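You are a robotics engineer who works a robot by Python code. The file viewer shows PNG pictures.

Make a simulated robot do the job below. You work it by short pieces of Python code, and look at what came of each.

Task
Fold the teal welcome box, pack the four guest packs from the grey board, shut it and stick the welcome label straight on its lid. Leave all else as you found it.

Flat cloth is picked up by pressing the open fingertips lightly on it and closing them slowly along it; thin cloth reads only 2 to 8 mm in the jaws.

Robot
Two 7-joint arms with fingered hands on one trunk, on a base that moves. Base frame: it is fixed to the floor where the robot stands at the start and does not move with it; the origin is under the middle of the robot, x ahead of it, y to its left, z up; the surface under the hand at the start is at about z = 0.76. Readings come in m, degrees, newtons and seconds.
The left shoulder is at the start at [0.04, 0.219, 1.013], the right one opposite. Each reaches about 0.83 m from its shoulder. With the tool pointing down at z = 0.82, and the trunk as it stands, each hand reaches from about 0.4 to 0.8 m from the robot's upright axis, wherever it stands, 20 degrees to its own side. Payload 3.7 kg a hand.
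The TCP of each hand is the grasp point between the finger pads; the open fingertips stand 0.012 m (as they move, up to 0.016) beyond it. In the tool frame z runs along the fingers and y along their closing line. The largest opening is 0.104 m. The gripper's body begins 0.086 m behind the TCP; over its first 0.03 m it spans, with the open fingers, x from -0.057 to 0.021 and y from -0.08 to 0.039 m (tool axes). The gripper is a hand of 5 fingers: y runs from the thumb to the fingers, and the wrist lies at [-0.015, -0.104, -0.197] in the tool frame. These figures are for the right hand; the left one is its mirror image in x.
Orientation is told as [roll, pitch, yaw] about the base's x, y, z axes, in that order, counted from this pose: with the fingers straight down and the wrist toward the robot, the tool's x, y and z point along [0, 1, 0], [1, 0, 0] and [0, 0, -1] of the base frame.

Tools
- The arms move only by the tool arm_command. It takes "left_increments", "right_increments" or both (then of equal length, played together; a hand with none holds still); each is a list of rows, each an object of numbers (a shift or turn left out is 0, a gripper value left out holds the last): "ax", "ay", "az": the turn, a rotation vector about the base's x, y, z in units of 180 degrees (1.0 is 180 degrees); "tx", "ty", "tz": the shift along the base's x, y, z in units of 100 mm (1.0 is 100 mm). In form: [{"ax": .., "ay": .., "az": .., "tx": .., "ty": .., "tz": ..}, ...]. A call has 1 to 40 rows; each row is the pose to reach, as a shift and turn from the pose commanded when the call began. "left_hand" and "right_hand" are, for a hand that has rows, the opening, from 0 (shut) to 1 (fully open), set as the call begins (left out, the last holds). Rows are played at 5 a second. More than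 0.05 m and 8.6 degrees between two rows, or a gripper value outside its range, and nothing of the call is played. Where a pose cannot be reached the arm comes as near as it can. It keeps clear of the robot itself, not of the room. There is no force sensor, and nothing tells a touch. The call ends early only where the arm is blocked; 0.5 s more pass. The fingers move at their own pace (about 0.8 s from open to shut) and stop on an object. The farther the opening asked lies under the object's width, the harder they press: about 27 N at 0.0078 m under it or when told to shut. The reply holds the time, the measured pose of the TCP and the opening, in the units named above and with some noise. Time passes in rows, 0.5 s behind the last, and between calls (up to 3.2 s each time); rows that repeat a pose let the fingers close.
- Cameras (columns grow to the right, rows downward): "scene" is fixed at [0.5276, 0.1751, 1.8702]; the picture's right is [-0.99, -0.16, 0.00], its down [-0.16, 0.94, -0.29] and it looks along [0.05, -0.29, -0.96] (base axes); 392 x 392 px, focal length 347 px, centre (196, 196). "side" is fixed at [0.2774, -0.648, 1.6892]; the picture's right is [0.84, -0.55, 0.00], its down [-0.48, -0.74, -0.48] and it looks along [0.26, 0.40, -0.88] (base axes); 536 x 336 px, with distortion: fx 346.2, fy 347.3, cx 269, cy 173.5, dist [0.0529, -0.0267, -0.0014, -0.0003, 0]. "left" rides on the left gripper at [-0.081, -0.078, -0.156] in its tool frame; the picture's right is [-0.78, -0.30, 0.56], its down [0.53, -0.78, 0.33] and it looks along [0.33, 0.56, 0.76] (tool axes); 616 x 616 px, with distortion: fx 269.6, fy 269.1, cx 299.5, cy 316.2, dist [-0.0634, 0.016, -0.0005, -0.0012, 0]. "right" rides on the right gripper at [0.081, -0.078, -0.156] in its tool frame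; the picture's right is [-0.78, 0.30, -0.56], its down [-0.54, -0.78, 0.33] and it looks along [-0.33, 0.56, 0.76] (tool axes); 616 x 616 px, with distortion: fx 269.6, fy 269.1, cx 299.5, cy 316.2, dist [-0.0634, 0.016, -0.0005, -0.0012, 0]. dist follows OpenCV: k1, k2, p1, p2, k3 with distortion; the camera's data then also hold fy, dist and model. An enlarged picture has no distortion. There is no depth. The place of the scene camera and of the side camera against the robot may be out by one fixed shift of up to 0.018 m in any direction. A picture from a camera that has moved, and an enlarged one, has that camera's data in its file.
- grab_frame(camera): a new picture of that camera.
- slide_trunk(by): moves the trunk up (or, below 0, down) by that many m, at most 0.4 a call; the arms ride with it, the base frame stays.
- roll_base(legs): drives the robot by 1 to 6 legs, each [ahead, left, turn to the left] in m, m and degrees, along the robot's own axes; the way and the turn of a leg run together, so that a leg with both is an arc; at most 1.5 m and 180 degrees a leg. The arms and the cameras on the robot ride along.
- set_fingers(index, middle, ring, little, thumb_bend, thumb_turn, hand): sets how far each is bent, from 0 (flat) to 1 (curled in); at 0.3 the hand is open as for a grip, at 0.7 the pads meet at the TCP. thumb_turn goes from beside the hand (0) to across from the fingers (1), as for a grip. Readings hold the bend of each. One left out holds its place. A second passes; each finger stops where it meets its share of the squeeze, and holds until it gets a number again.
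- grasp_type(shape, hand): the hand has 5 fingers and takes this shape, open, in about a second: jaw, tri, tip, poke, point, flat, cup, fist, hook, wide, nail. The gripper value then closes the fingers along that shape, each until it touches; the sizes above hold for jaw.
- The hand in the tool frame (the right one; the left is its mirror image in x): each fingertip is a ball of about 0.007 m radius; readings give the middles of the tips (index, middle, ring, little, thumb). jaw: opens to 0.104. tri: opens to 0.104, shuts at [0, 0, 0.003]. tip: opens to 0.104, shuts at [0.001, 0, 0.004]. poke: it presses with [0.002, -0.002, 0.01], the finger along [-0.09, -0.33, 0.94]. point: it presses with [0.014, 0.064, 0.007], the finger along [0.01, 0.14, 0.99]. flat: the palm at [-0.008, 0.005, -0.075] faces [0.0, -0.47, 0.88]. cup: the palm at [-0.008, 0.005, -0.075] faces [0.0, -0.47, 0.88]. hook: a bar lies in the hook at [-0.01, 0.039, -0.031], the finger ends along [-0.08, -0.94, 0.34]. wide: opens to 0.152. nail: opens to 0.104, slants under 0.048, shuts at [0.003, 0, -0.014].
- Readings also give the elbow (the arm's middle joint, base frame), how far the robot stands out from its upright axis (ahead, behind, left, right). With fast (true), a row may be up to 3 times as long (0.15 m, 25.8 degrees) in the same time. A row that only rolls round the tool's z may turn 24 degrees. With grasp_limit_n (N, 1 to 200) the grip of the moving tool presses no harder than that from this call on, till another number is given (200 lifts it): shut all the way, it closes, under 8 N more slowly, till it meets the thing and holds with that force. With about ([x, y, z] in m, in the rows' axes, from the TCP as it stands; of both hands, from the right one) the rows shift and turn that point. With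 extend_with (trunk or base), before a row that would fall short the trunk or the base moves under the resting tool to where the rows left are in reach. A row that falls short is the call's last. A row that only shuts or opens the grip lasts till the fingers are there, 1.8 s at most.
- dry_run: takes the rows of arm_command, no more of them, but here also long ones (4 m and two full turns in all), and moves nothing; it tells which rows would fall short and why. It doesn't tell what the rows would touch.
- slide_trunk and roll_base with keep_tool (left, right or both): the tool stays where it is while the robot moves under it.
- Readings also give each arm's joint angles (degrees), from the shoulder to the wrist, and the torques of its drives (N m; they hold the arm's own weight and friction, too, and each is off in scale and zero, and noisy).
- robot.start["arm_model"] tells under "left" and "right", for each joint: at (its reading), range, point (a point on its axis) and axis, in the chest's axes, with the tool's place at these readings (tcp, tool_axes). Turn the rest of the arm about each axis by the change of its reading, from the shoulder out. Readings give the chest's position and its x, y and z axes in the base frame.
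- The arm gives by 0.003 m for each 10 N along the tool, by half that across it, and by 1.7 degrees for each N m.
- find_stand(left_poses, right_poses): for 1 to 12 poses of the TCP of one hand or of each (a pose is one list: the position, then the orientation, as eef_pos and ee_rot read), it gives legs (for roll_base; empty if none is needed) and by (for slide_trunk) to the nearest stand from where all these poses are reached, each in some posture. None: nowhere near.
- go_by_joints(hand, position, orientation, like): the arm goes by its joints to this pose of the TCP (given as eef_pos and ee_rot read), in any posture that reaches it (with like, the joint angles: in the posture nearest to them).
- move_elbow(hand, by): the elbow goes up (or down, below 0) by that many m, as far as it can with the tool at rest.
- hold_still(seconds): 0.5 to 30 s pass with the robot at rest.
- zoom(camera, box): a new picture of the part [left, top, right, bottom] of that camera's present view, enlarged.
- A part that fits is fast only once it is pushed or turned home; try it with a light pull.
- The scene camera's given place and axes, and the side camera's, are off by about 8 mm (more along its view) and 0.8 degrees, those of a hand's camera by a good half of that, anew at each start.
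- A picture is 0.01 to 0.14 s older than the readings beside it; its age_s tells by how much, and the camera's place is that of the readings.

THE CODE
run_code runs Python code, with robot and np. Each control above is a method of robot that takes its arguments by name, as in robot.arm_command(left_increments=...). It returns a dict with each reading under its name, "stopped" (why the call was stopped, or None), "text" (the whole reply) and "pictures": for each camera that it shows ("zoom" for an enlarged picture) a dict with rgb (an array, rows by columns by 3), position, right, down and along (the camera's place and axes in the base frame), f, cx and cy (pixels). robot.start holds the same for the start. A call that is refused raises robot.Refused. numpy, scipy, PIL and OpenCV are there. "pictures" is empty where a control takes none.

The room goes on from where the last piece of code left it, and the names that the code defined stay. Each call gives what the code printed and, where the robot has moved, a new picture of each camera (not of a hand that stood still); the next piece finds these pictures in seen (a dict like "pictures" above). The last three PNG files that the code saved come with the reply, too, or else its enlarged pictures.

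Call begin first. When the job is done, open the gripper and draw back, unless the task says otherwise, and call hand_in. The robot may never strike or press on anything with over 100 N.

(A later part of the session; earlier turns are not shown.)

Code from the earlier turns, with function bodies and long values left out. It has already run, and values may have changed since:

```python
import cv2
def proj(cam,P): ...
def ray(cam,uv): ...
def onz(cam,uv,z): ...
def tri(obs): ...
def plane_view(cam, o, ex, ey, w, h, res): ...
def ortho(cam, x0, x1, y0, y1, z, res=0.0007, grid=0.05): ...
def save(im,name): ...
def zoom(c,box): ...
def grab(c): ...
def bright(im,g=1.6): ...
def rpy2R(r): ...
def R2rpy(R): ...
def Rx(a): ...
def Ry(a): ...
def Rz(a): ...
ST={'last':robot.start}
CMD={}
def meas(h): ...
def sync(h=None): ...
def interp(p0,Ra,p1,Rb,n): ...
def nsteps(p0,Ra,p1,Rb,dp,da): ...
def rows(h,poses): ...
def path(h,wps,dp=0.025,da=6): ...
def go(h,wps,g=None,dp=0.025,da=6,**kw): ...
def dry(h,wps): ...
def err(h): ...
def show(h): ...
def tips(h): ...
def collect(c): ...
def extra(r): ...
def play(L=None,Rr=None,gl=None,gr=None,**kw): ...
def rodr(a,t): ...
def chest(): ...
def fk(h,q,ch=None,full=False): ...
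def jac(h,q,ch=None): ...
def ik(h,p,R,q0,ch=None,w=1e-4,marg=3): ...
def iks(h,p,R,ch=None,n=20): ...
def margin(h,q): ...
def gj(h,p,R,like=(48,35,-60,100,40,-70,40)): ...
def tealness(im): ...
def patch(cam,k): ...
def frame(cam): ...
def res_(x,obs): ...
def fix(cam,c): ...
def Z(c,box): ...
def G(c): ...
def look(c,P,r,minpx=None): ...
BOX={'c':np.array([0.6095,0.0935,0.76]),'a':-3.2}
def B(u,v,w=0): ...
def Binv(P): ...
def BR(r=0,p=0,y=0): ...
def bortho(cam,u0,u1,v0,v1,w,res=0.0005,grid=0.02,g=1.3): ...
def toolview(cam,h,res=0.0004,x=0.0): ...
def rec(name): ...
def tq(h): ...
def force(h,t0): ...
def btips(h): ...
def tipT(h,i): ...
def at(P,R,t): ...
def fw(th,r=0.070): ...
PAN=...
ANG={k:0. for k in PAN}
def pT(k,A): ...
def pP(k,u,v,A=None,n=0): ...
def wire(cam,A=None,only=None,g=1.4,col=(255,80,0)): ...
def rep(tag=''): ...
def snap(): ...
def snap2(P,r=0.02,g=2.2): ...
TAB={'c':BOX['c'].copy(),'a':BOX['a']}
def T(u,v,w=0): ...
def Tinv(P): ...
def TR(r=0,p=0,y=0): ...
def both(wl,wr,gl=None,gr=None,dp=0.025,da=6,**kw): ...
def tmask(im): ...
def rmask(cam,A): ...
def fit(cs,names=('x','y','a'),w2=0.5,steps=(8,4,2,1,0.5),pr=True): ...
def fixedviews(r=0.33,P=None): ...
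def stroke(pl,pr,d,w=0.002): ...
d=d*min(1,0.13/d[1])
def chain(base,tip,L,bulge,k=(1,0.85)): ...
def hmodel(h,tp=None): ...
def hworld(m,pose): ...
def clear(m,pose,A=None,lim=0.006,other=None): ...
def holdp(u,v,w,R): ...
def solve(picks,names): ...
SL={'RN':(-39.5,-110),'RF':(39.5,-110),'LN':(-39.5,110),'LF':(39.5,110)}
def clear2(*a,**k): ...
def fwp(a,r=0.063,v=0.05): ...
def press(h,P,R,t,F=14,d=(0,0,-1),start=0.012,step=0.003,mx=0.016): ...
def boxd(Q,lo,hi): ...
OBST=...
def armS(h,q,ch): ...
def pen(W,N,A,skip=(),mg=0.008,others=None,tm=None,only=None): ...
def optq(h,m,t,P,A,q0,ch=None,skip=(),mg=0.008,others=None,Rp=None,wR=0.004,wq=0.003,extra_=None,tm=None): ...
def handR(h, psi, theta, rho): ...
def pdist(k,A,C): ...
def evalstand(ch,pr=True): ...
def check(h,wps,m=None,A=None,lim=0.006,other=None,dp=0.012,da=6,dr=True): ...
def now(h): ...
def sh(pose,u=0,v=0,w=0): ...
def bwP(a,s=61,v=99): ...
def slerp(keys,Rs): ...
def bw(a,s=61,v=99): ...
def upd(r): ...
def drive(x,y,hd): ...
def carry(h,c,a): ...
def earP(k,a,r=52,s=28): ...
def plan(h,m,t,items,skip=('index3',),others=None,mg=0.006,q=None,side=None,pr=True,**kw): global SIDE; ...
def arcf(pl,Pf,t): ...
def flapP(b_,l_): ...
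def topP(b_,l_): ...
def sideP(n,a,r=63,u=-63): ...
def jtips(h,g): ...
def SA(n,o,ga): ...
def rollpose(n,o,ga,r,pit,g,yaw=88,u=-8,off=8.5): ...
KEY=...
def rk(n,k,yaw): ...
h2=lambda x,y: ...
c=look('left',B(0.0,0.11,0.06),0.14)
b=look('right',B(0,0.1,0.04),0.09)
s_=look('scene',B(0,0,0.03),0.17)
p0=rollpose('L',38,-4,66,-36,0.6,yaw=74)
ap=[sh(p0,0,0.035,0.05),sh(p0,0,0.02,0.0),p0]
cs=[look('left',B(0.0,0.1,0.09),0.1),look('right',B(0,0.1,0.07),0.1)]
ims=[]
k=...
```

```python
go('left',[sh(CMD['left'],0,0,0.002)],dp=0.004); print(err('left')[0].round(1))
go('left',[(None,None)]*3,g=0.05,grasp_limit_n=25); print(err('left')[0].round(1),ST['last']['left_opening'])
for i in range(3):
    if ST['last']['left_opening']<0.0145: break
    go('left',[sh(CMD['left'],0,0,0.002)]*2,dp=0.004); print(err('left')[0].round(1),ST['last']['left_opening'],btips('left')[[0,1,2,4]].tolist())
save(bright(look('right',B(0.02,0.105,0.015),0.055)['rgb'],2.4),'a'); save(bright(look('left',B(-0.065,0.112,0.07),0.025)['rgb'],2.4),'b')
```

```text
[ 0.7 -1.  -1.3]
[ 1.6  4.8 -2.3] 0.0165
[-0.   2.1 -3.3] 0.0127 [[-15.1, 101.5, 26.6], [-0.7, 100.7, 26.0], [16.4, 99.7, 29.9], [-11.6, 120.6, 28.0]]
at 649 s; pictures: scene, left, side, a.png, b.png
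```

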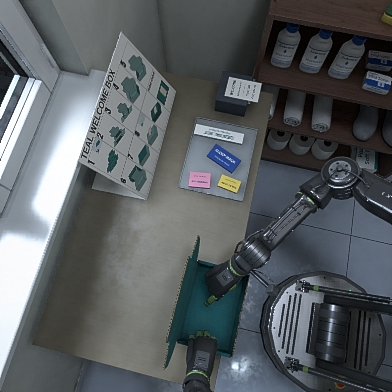

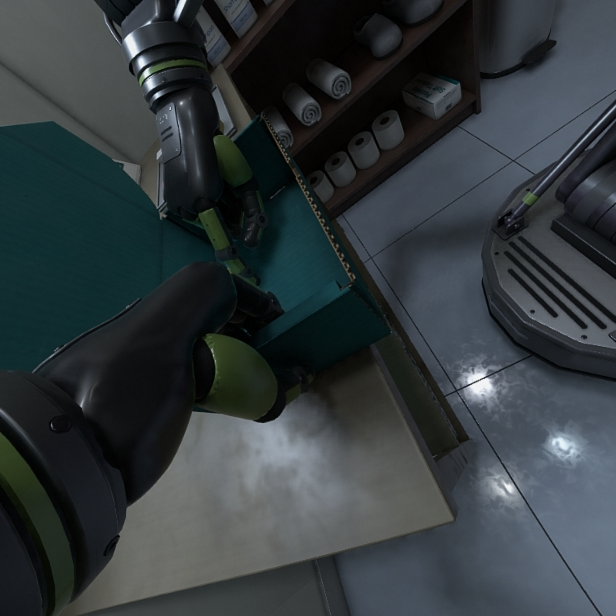

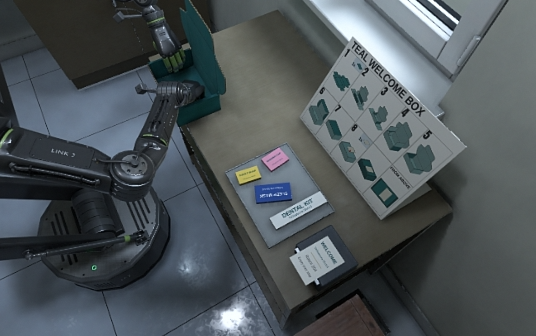

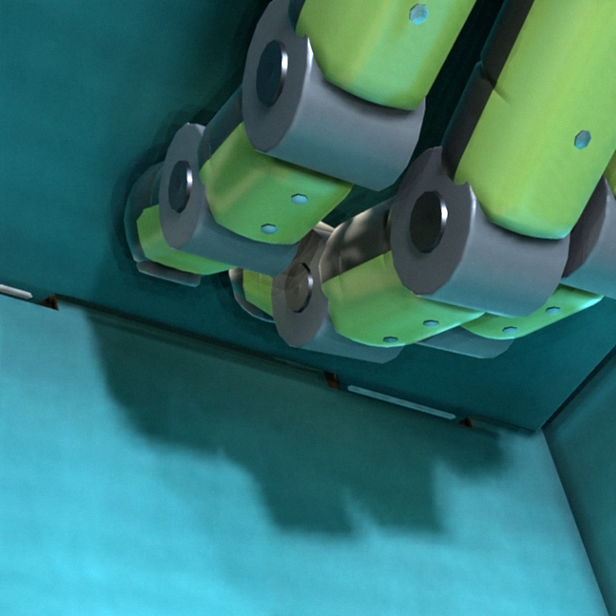

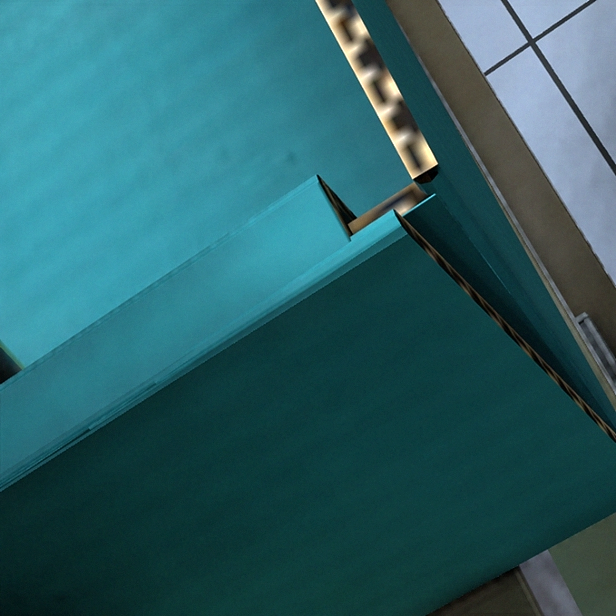

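```python
go('left',[sh(CMD['left'],0,-0.001,-0.006)]*2,dp=0.003); print(err('left')[0].round(1),ST['last']['left_opening'])
go('left',[(None,None)]*4,g=0.24); go('left',[(None,None)]*3,g=0.45,grasp_limit_n=200); go('left',[sh(CMD['left'],0,0,0.09),sh(CMD['left'],-0.06,0.08,0.14)],dp=0.015)
ANG.update(SA('L',89,181)); ANG['eFL']=90;ANG['eBL']=90
a=look('right',B(0.0,0.105,0.04),0.085); save(bright(a['rgb'],2.2),'a')
go('right',[sh(CMD['right'],0,0,0.03),sh(CMD['right'],-0.02,-0.01,0.11),(B(-0.1,-0.2,0.2),BR(0,0,40))],dp=0.02)
b=look('scene',B(0,0,0.03),0.16); save(cv2.resize(bright(b['rgb'],1.6),None,fx=2,fy=2),'b'); c=look('left',B(0,0,0.05),0.15); save(wire(c,g=1.8),'c')
```

```text
[0.8 4.1 2.3] 0.0127
at 660 s; pictures: scene, right, left, side, a.png, b.png, c.png
```

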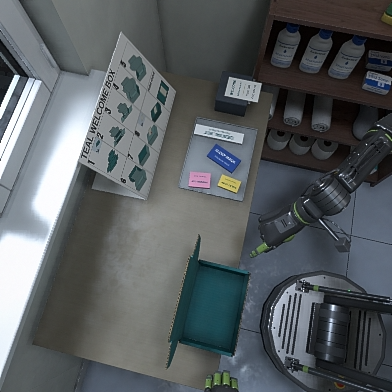

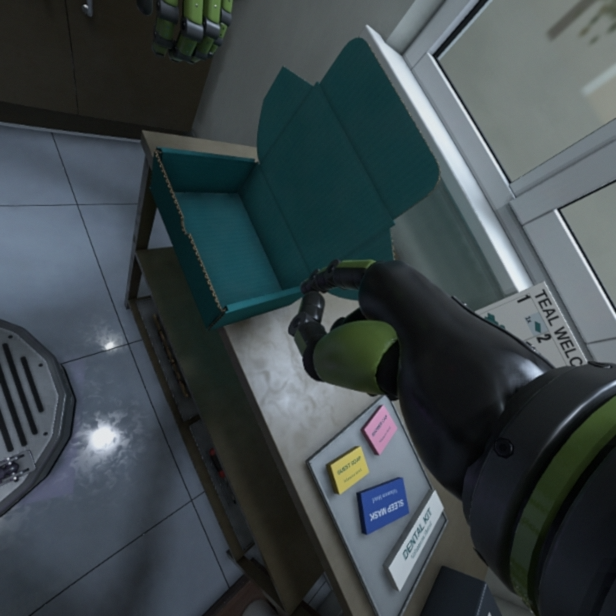

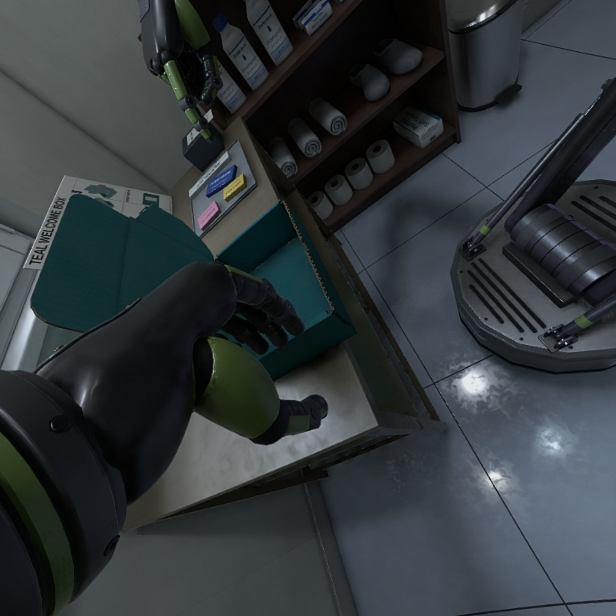

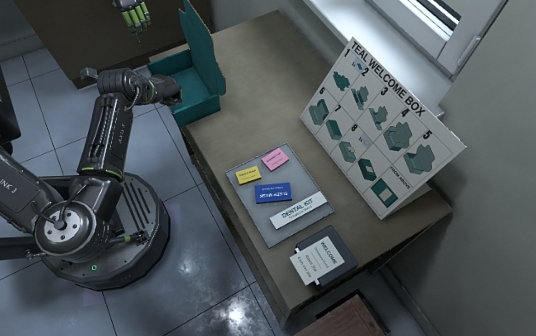

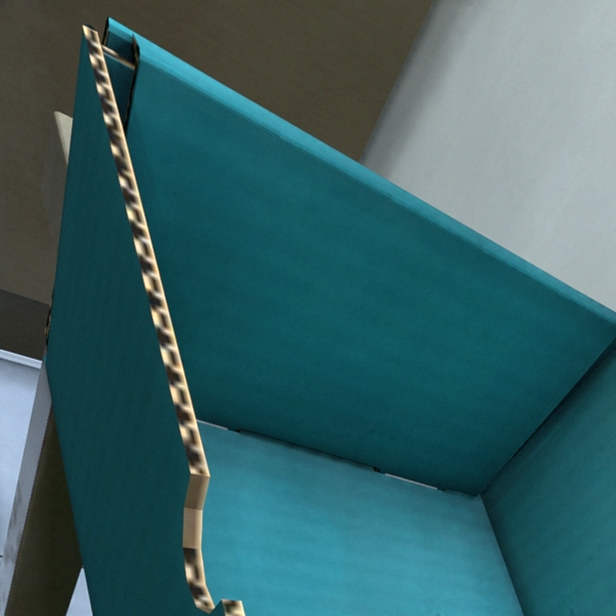

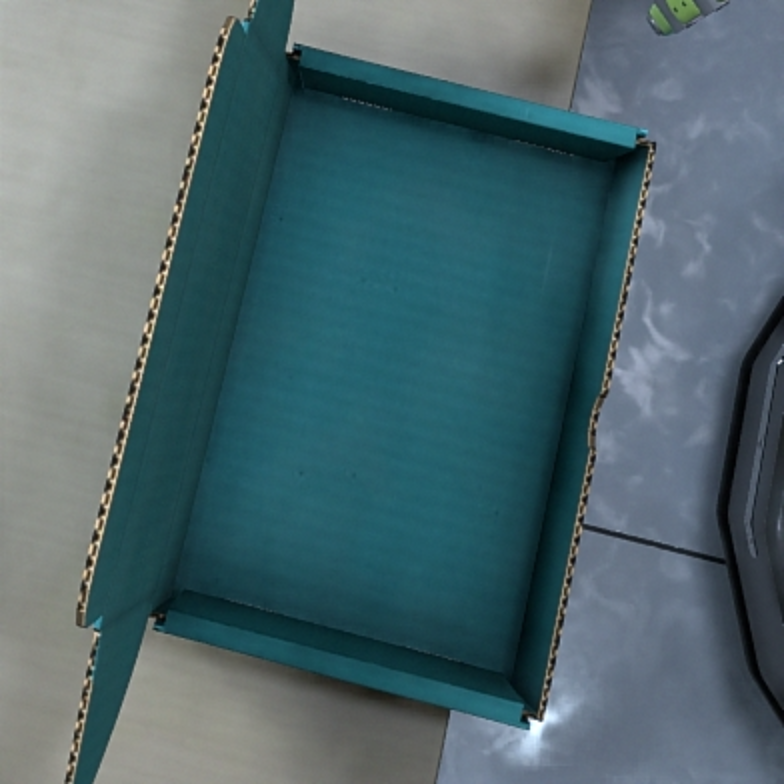

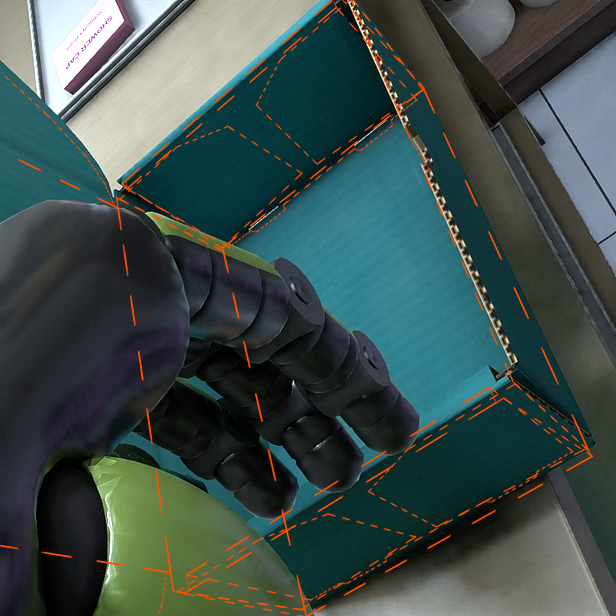

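```python
def pPn(k,u,v,n): return pP(k,u,v,n=n)
solve([(b,'oR',(75,-190),h2(298,48)),(b,'oR',(-75,-190),h2(648,134)),(b,'oL',(75,190),h2(153,624)),(b,'oL',(-75,190),h2(529,724)),(b,'front',(-147.5,-113),h2(650,143)),(b,'front',(-147.5,113),h2(540,718)),(b,'lid',(292,-105),h2(249,22)),(b,'lid',(292,105),h2(101,624)),(b,'back',(147.5,-113),h2(287,52)),(b,'back',(147.5,113),h2(154,614))],['x','y','a','front','back','lid'])
upd(robot.grasp_type(shape='jaw',hand='right')); go('right',[(None,None)]*3,g=0.4)
gp=(B(-0.012,-0.113,0.03),BR(0,0,90)); check('right',[sh(gp,0,0,0.1),gp])
go('right',[sh(gp,0,0,0.1),gp],dp=0.02)
go('right',[(None,None)]*5,g=0.05,grasp_limit_n=25); print(err('right')[0],ST['last']['right_opening']); t0=tq('right')
go('right',[sh(gp,0,0,-0.004)]*2,dp=0.003); print(err('right')[0],ST['last']['right_opening'],force('right',t0))
go('right',[sh(gp,0,0,0.001)]*2,dp=0.003)
go('right',[carry('right',T(-0.092,0.04),TAB['a'])],dp=0.006,da=1); print(err('right')[0])
go('right',[(None,None)]*4,g=0.4,grasp_limit_n=200); go('right',[sh(CMD['right'],0,0,0.09),(T(-0.12,-0.2,0.19),TR(0,0,40))],dp=0.02)
BOX['c']=T(-0.092,0.04); BOX['a']=TAB['a']
b=look('scene',B(0,0,0.03),0.16); save(cv2.resize(wire(b,g=1.6),None,fx=2,fy=2),'b'); c=look('left',B(0,-0.09,0.02),0.08); save(bright(c['rgb'],2.2),'c')
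```

```text
box in T [-137.3   67.9    0. ] rot -0.54 {'front': 87.3, 'back': 87.4, 'lid': -2.3} res mm [1.6 1.4 2.1 1.5 0.5 0.5 0.9 0.2 0.6 0.7]
right clear {} margin 21 ikerr 0.0 q [ 62.  33. -75.  74. 100. -61. -61.]
   every row is in reach
[-1.3064  0.0876  0.5   ] 0.0062
[1.4936 1.8876 2.5   ] 0.0064 [-0.4236  0.4407  4.1024]
[ 1.2945 -0.0746 -0.9   ]
at 679 s; pictures: scene, right, side, b.png, c.png
```

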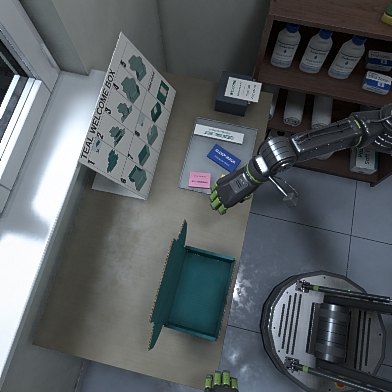

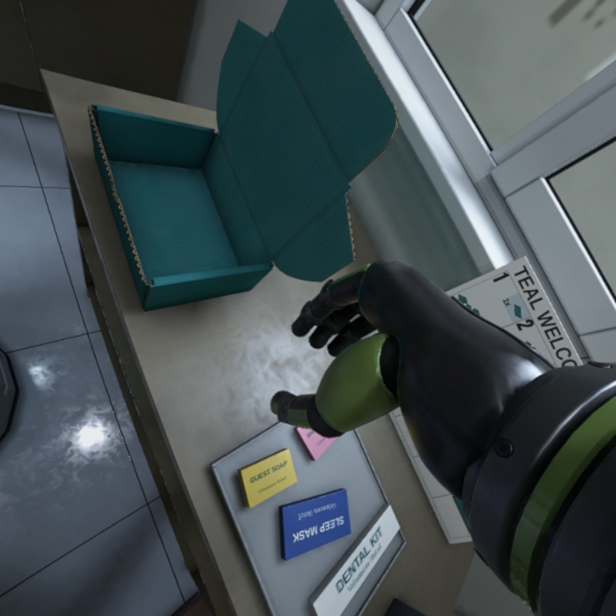

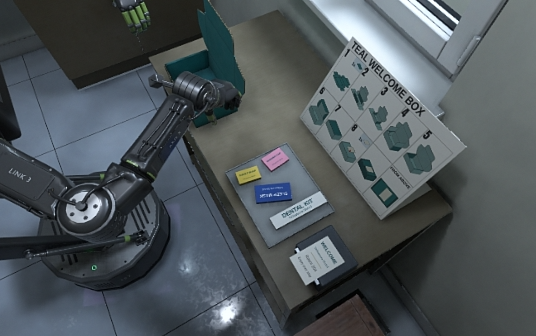

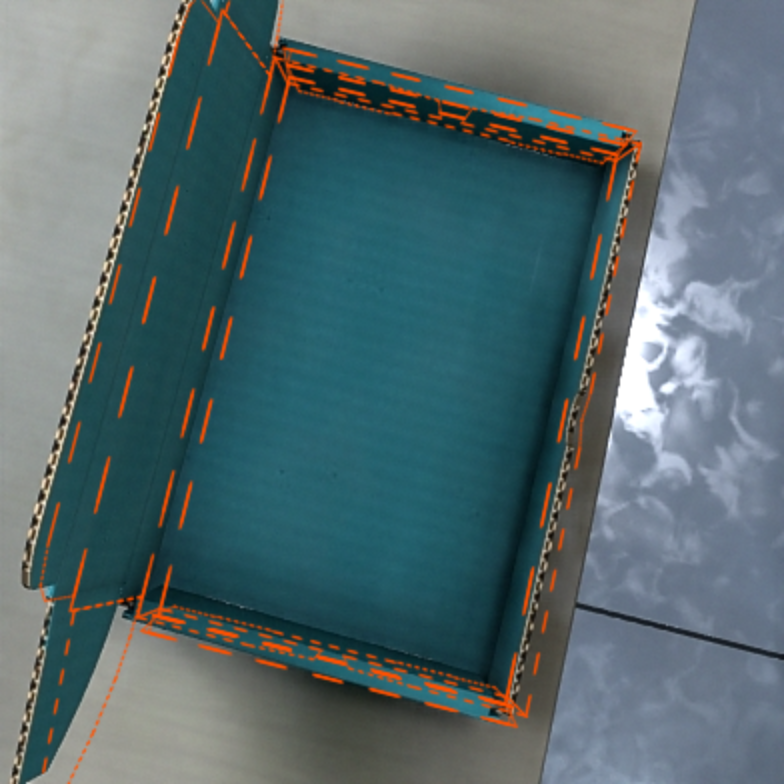

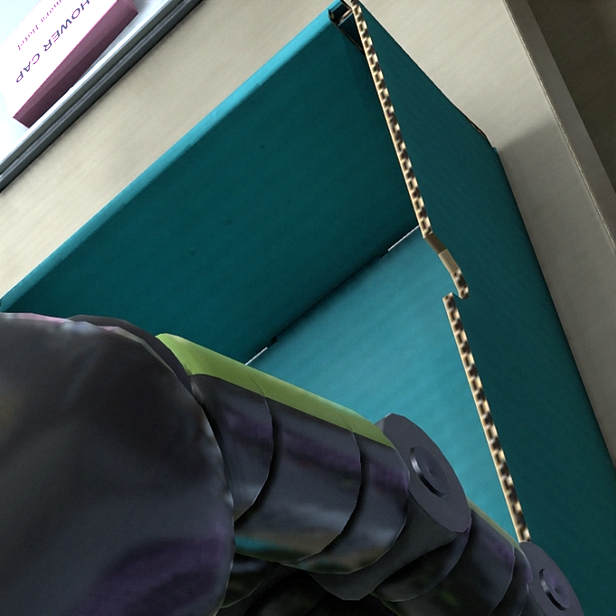

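```python
import inspect
print(BOX, TAB); print(ANG); print(OBST)
s=G('scene'); sd=G('side')
from PIL import Image
Image.fromarray(s['rgb']).resize((1176,1176),Image.LANCZOS).save('a.png')
Image.fromarray(sd['rgb']).resize((1340,840),Image.LANCZOS).save('b.png')
```

```text
{'c': array([0.5189, 0.1389, 0.76  ]), 'a': -3.2} {'c': array([0.6085, 0.0939, 0.76  ]), 'a': -3.2}
{'base': 0.0, 'front': np.float64(87.2625142718594), 'back': np.float64(87.3787739366553), 'lid': np.float64(-2.2943599864224575), 'tuck': 0.0, 'eFL': 90, 'eBL': 90, 'oL': 89, 'sL': 90.5, 'iL': 90.5, 'dL': 0.0, 'eFR': 90, 'eBR': 90, 'oR': 89, 'sR': 90.5, 'iR': 90.5, 'dR': 0.0}
{'table': ([-0.186, -0.75, -0.06], [0.361, 0.296, 0.0]), 'wall': ([0.365, -1, -1], [1, 2, 2]), 'sill': ([0.27, -0.8, 0.13], [0.4, 0.56, 0.27]), 'card': ([0.13, -0.68, 0], [0.36, -0.195, 0.34]), 'cab': ([-0.8, 0.9, -1], [0.4, 1.5, 0.15])}
at 679 s; pictures: a.png, b.png
```

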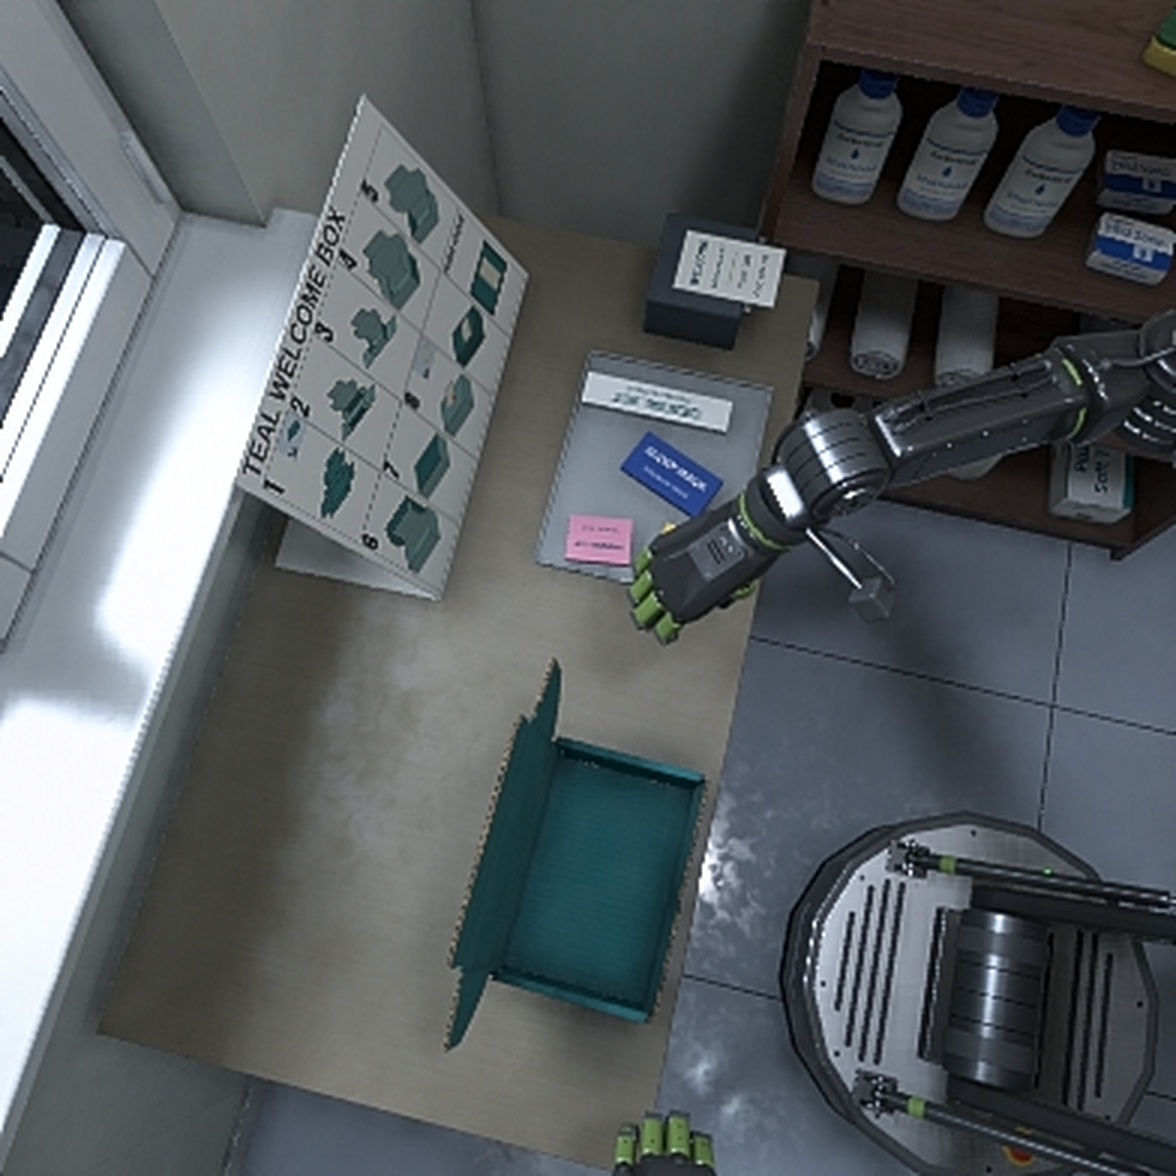

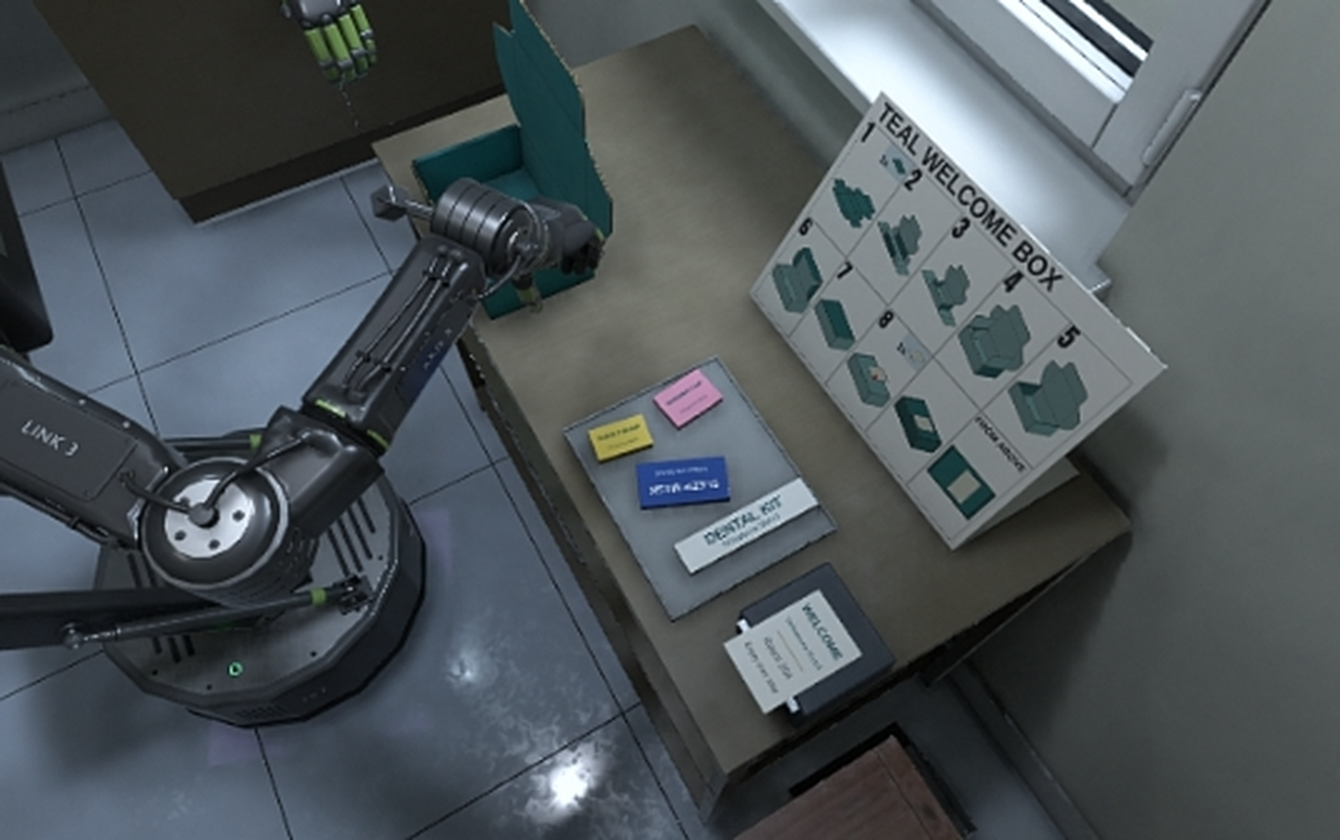

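```python
a=Z('side',[295,70,435,210]); 
b=Z('scene',[140,210,290,360])
c=Z('side',[215,135,345,265])
print(a['rgb'].shape,b['rgb'].shape,c['rgb'].shape)
for im,n in ((a,'a'),(b,'b'),(c,'c')):
    I=Image.fromarray(np.clip(255*(im['rgb']/255.)**(1/1.3),0,255).astype('uint8')); I.resize((I.width*2,I.height*2) if I.width<600 else I.size,Image.LANCZOS).save(n+'.png')
```

```text
(332, 536, 3) (392, 392, 3) (332, 536, 3)
at 679 s; pictures: a.png, b.png, c.png
```

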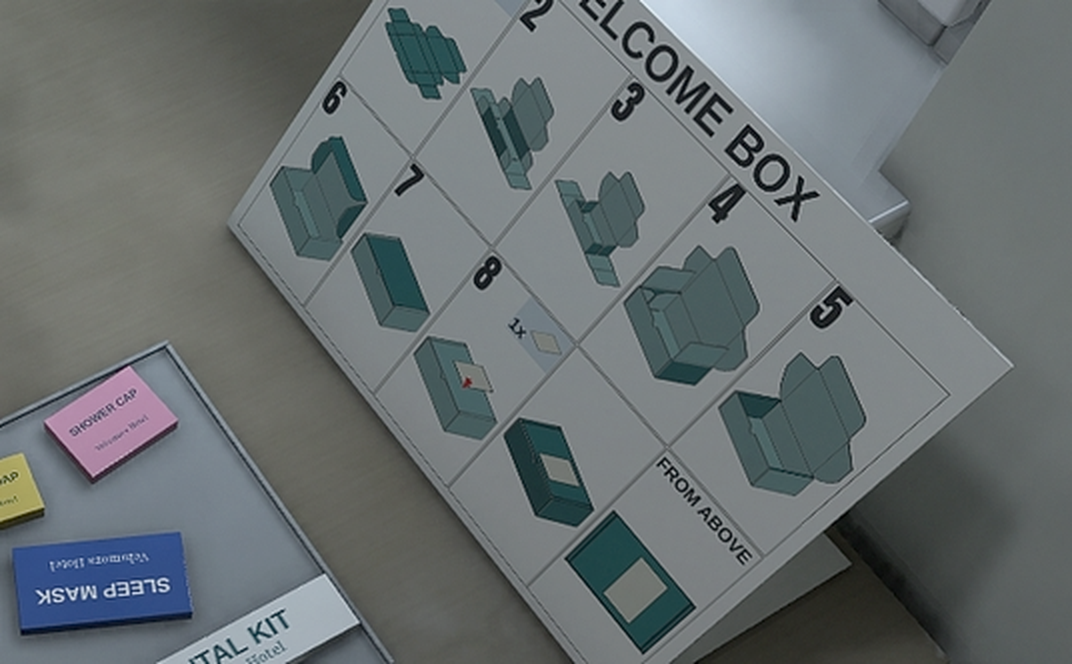

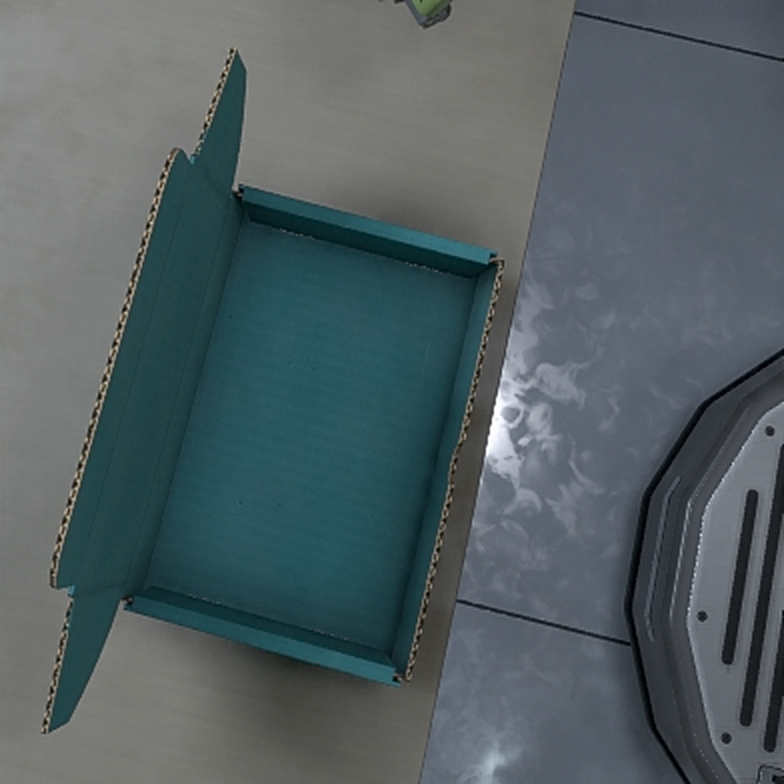

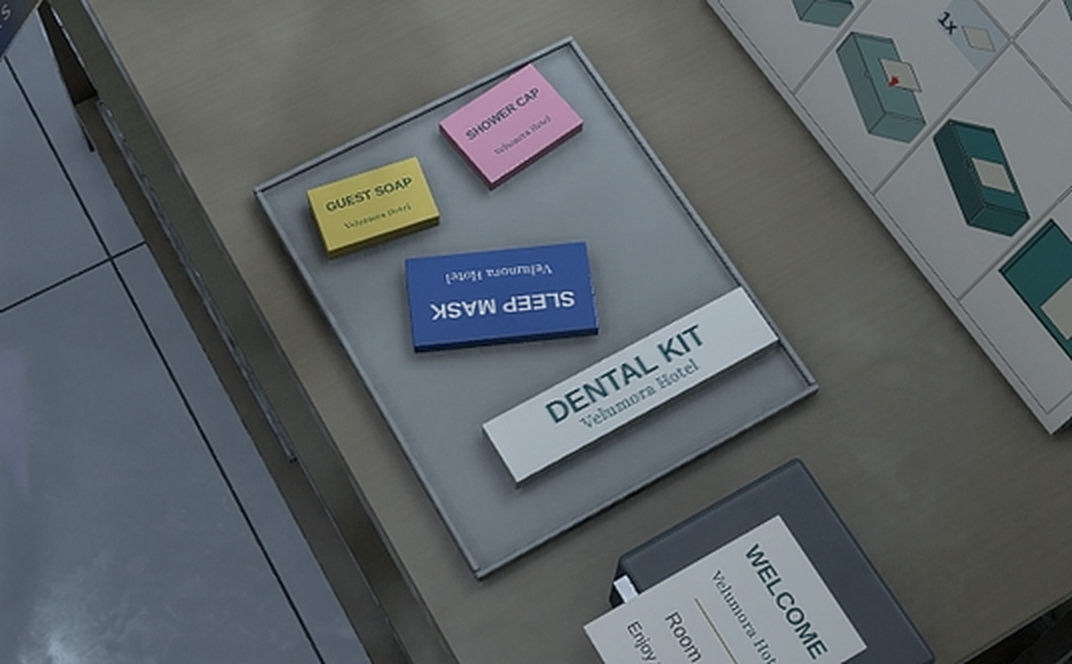

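```python
print({k:v for k,v in PAN.items()})
pk=[(b,'oR',(73,-190),h2((243,185))),(b,'oR',(-73,-190),h2((497,255))),(b,'oL',(73,190),h2((131,608))),(b,'oL',(-73,190),h2((399,686))),
    (b,'front',(-148,-113),h2((502,261))),(b,'front',(-148,113),h2((409,680)))]
solve(pk,['x','y','a'])
print(BOX, Tinv(BOX['c']))
im=wire(b); save(im,'a')
d=Z('scene',[170,105,270,205]); 
I=Image.fromarray(d['rgb']); I.resize((I.width*2,I.height*2),Image.LANCZOS).save('b.png')
```

```text
{'base': (None, None, None, [(-74.5, -116), (-74.5, 116), (74.5, 116), (74.5, -116)]), 'front': ('base', (-74.5, 0), (0, 1), [(-74.5, -113), (-147.5, -113), (-147.5, -11), (-137, 0), (-147.5, 11), (-147.5, 113), (-74.5, 113)]), 'back': ('base', (74.5, 0), (0, -1), [(74.5, -113), (147.5, -113), (147.5, 113), (74.5, 113)]), 'lid': ('back', (147.5, 0), (0, -1), [(147.5, -105), (292, -105), (292, 105), (147.5, 105)]), 'tuck': ('lid', (292, 0), (0, -1), [(292, -100), (340, -100), (353, -95), (358, -82), (358, 82), (353, 95), (340, 100), (292, 100)]), 'eFL': ('front', (0, 113), (1, 0), [(-77, 113), (-77, 183), (-130, 183), (-142.5, 158), (-145.5, 113)]), 'eBL': ('back', (0, 113), (1, 0), [(77, 113), (77, 183), (130, 183), (142.5, 158), (145.5, 113)]), 'oL': ('base', (0, 116), (1, 0), [(-75, 116), (-75, 190), (75, 190), (75, 116)]), 'sL': ('oL', (0, 190), (1, 0), [(-72, 190), (-72, 196.5), (72, 196.5), (72, 190)]), 'iL': ('sL', (0, 196.5), (1, 0), [(-72, 196.5), (-69, 269), (-52, 269), (-50, 272.5), (-28, 272.5), (-26, 269), (26, 269), (28, 272.5), (50, 272.5), (52, 269), (69, 269), (72, 196.5)]), 'dL': ('lid', (0, 105), (1, 0), [(149.5, 105), (154, 120), (164, 135), (185, 153), (212, 169), (263, 169), (285, 105)]), 'eFR': ('front', (0, -113), (-1, 0), [(-77, -113), (-77, -183), (-130, -183), (-142.5, -158), (-145.5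, -113)]), 'eBR': ('back', (0, -113), (-1, 0), [(77, -113), (77, -183), (130, -183), (142.5, -158), (145.5, -113)]), 'oR': ('base', (0, -116), (-1, 0), [(-75, -116), (-75, -190), (75, -190), (75, -116)]), 'sR': ('oR', (0, -190), (-1, 0), [(-72, -190), (-72, -196.5), (72, -196.5), (72, -190)]), 'iR': ('sR', (0, -196.5), (-1, 0), [(-72, -196.5), (-69, -269), (-52, -269), (-50, -272.5), (-28, -272.5), (-26, -269), (26, -269), (28, -272.5), (50, -272.5), (52, -269), (69, -269), (72, -196.5)]), 'dR': ('lid', (0, -105), (-1, 0), [(149.5, -105), (154, -120), (164, -135), (185, -153), (212, -169), (263, -169), (285, -105)])}
Traceback (most recent call last):
  File "code106", line 2, in <module>
    pk=[(b,'oR',(73,-190),h2((243,185))),(b,'oR',(-73,-190),h2((497,255))),(b,'oL',(73,190),h2((131,608))),(b,'oL',(-73,190),h2((399,686))),
                          ~~^^^^^^^^^^^
TypeError: <lambda>() missing 1 required positional argument: 'y'
at 679 s; pictures: none, as the robot has not moved
```

```python
pk=[(b,'oR',(73,-190),h2(243,185)),(b,'oR',(-73,-190),h2(497,255)),(b,'oL',(73,190),h2(131,608)),(b,'oL',(-73,190),h2(399,686)),
    (b,'front',(-147.5,-113),h2(502,261)),(b,'front',(-147.5,113),h2(409,680))]
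solve(pk,['x','y','a'])
print(BOX, Tinv(BOX['c']))
im=wire(b); save(im,'a')
d=Z('scene',[170,105,270,205]); 
I=Image.fromarray(d['rgb']); I.resize((I.width*2,I.height*2),Image.LANCZOS).save('b.png')
```

```text
box in T [-88.6  38.    0. ] rot -1.42 {} res mm [2.2 1.9 1.2 1.  0.5 0.6]
{'c': array([0.5222, 0.1368, 0.76  ]), 'a': np.float64(-4.619639154784364)} [-0.0886  0.038   0.    ]
at 679 s; pictures: a.png, b.png
```

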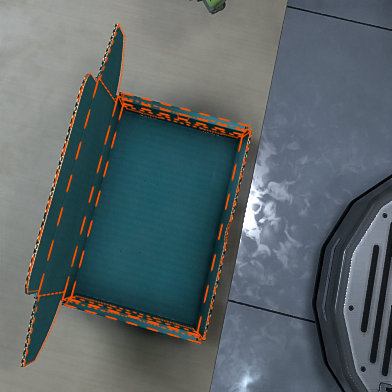

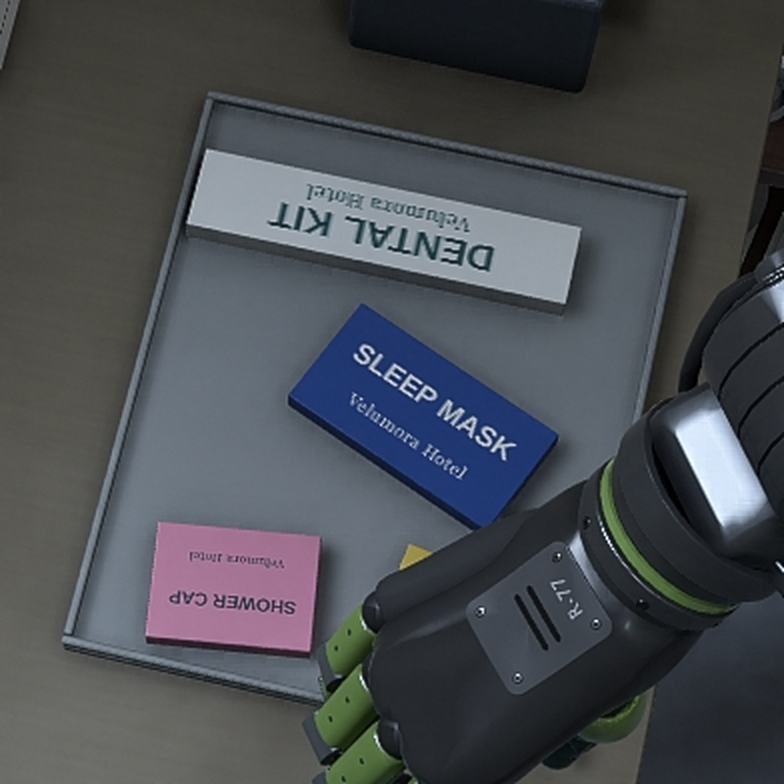

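```python
np.set_printoptions(precision=4,suppress=True,linewidth=160)
PK={'pink':[((159,522),(583,122)),((322,535),(491,187)),((310,651),(440,128)),((146,638),(531,64))],
'blue':[((362,304),(598,328)),((559,437),(415,347)),((486,528),(405,259)),((288,397),(586,242))],
'white':[((206,149),(779,339)),((581,227),(517,482)),((566,304),(482,425)),((187,224),(742,286))]}
def rect(P):
    P=np.array(P); c0=P.mean(0); e=(P[0]-P[1]+P[3]-P[2])/2; f=(P[3]-P[0]+P[2]-P[1])/2
    return dict(c=c0,L=np.linalg.norm(e[:2]),W=np.linalg.norm(f[:2]),a=np.degrees(np.arctan2(e[1],e[0])),a2=np.degrees(np.arctan2(f[1],f[0]))-90)
PACK={}
for k,v in PK.items():
    P=[]
    for p,q in v:
        r=tri([(d,h2(*p)),(c,h2(*q))]); 
        P.append(r[0] if isinstance(r,tuple) else r)
        print(k,r)
    PACK[k]=rect(P); print(k,PACK[k])
r=tri([(d,h2(408,544)),(c,h2(439,216))]); print('yellow corner',r)
z=(r[0] if isinstance(r,tuple) else r)[2]
PACK['yellow']=rect([onz(c,h2(*q),z) for q in [(439,216),(328,251),(307,191),(417,156)]]); print(PACK['yellow'])
for p,q in [((209,94),(817,389)),((686,191),(477,574)),((63,641),(572,38))]: print('rim',tri([(d,h2(*p)),(c,h2(*q))]))
for p,q in [((566,313),None),((187,236),None)]: pass
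```

```text
pink (array([ 0.6242, -0.2434,  0.7759]), [0.0002, 0.0002])
pink (array([ 0.554 , -0.2501,  0.7744]), [0.0005, 0.0005])
pink (array([ 0.5507, -0.1983,  0.7719]), [0.0002, 0.0002])
pink (array([ 0.6208, -0.1912,  0.7746]), [0.0003, 0.0003])
pink {'c': array([ 0.5874, -0.2207,  0.7742]), 'L': np.float64(0.0705007970372112), 'W': np.float64(0.05212662741536111), 'a': np.float64(5.6101638313346145), 'a2': np.float64(3.640167638987137)}
blue (array([ 0.5544, -0.36  ,  0.7763]), [0.0004, 0.0004])
blue (array([ 0.4607, -0.313 ,  0.7749]), [0.0004, 0.0004])
blue (array([ 0.4852, -0.2643,  0.7776]), [0.0003, 0.0003])
blue (array([ 0.5795, -0.3109,  0.7755]), [0.0001, 0.0001])
blue {'c': array([ 0.52  , -0.312 ,  0.7761]), 'L': np.float64(0.10496311067266498), 'W': np.float64(0.05482278450185307), 'a': np.float64(-26.466397044879034), 'a2': np.float64(-26.945788113505515)}
white (array([ 0.6352, -0.4218,  0.7794]), [0.0004, 0.0004])
white (array([ 0.4646, -0.4121,  0.7799]), [0.0003, 0.0003])
white (array([ 0.4663, -0.3741,  0.7794]), [0.0001, 0.0001])
white (array([ 0.6374, -0.3839,  0.7791]), [0.0, 0.0])
white {'c': array([ 0.5509, -0.398 ,  0.7794]), 'L': np.float64(0.17108760048771862), 'W': np.float64(0.037953628120434804), 'a': np.float64(-3.25817444935053), 'a2': np.float64(-2.923287700641069)}
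yellow corner (array([ 0.5169, -0.2512,  0.7775]), [0.0005, 0.0005])
{'c': array([ 0.4884, -0.2229,  0.7775]), 'L': np.float64(0.06824676721303277), 'W': np.float64(0.04216749643635293), 'a': np.float64(-12.855279183060727), 'a2': np.float64(-13.958366447465323)}
rim (array([ 0.6393, -0.455 ,  0.7689]), [0.001, 0.001])
rim (array([ 0.4202, -0.4413,  0.7735]), [0.0004, 0.0004])
rim (array([ 0.6558, -0.1858,  0.7681]), [0.0, 0.0])
at 679 s; pictures: none, as the robot has not moved
```

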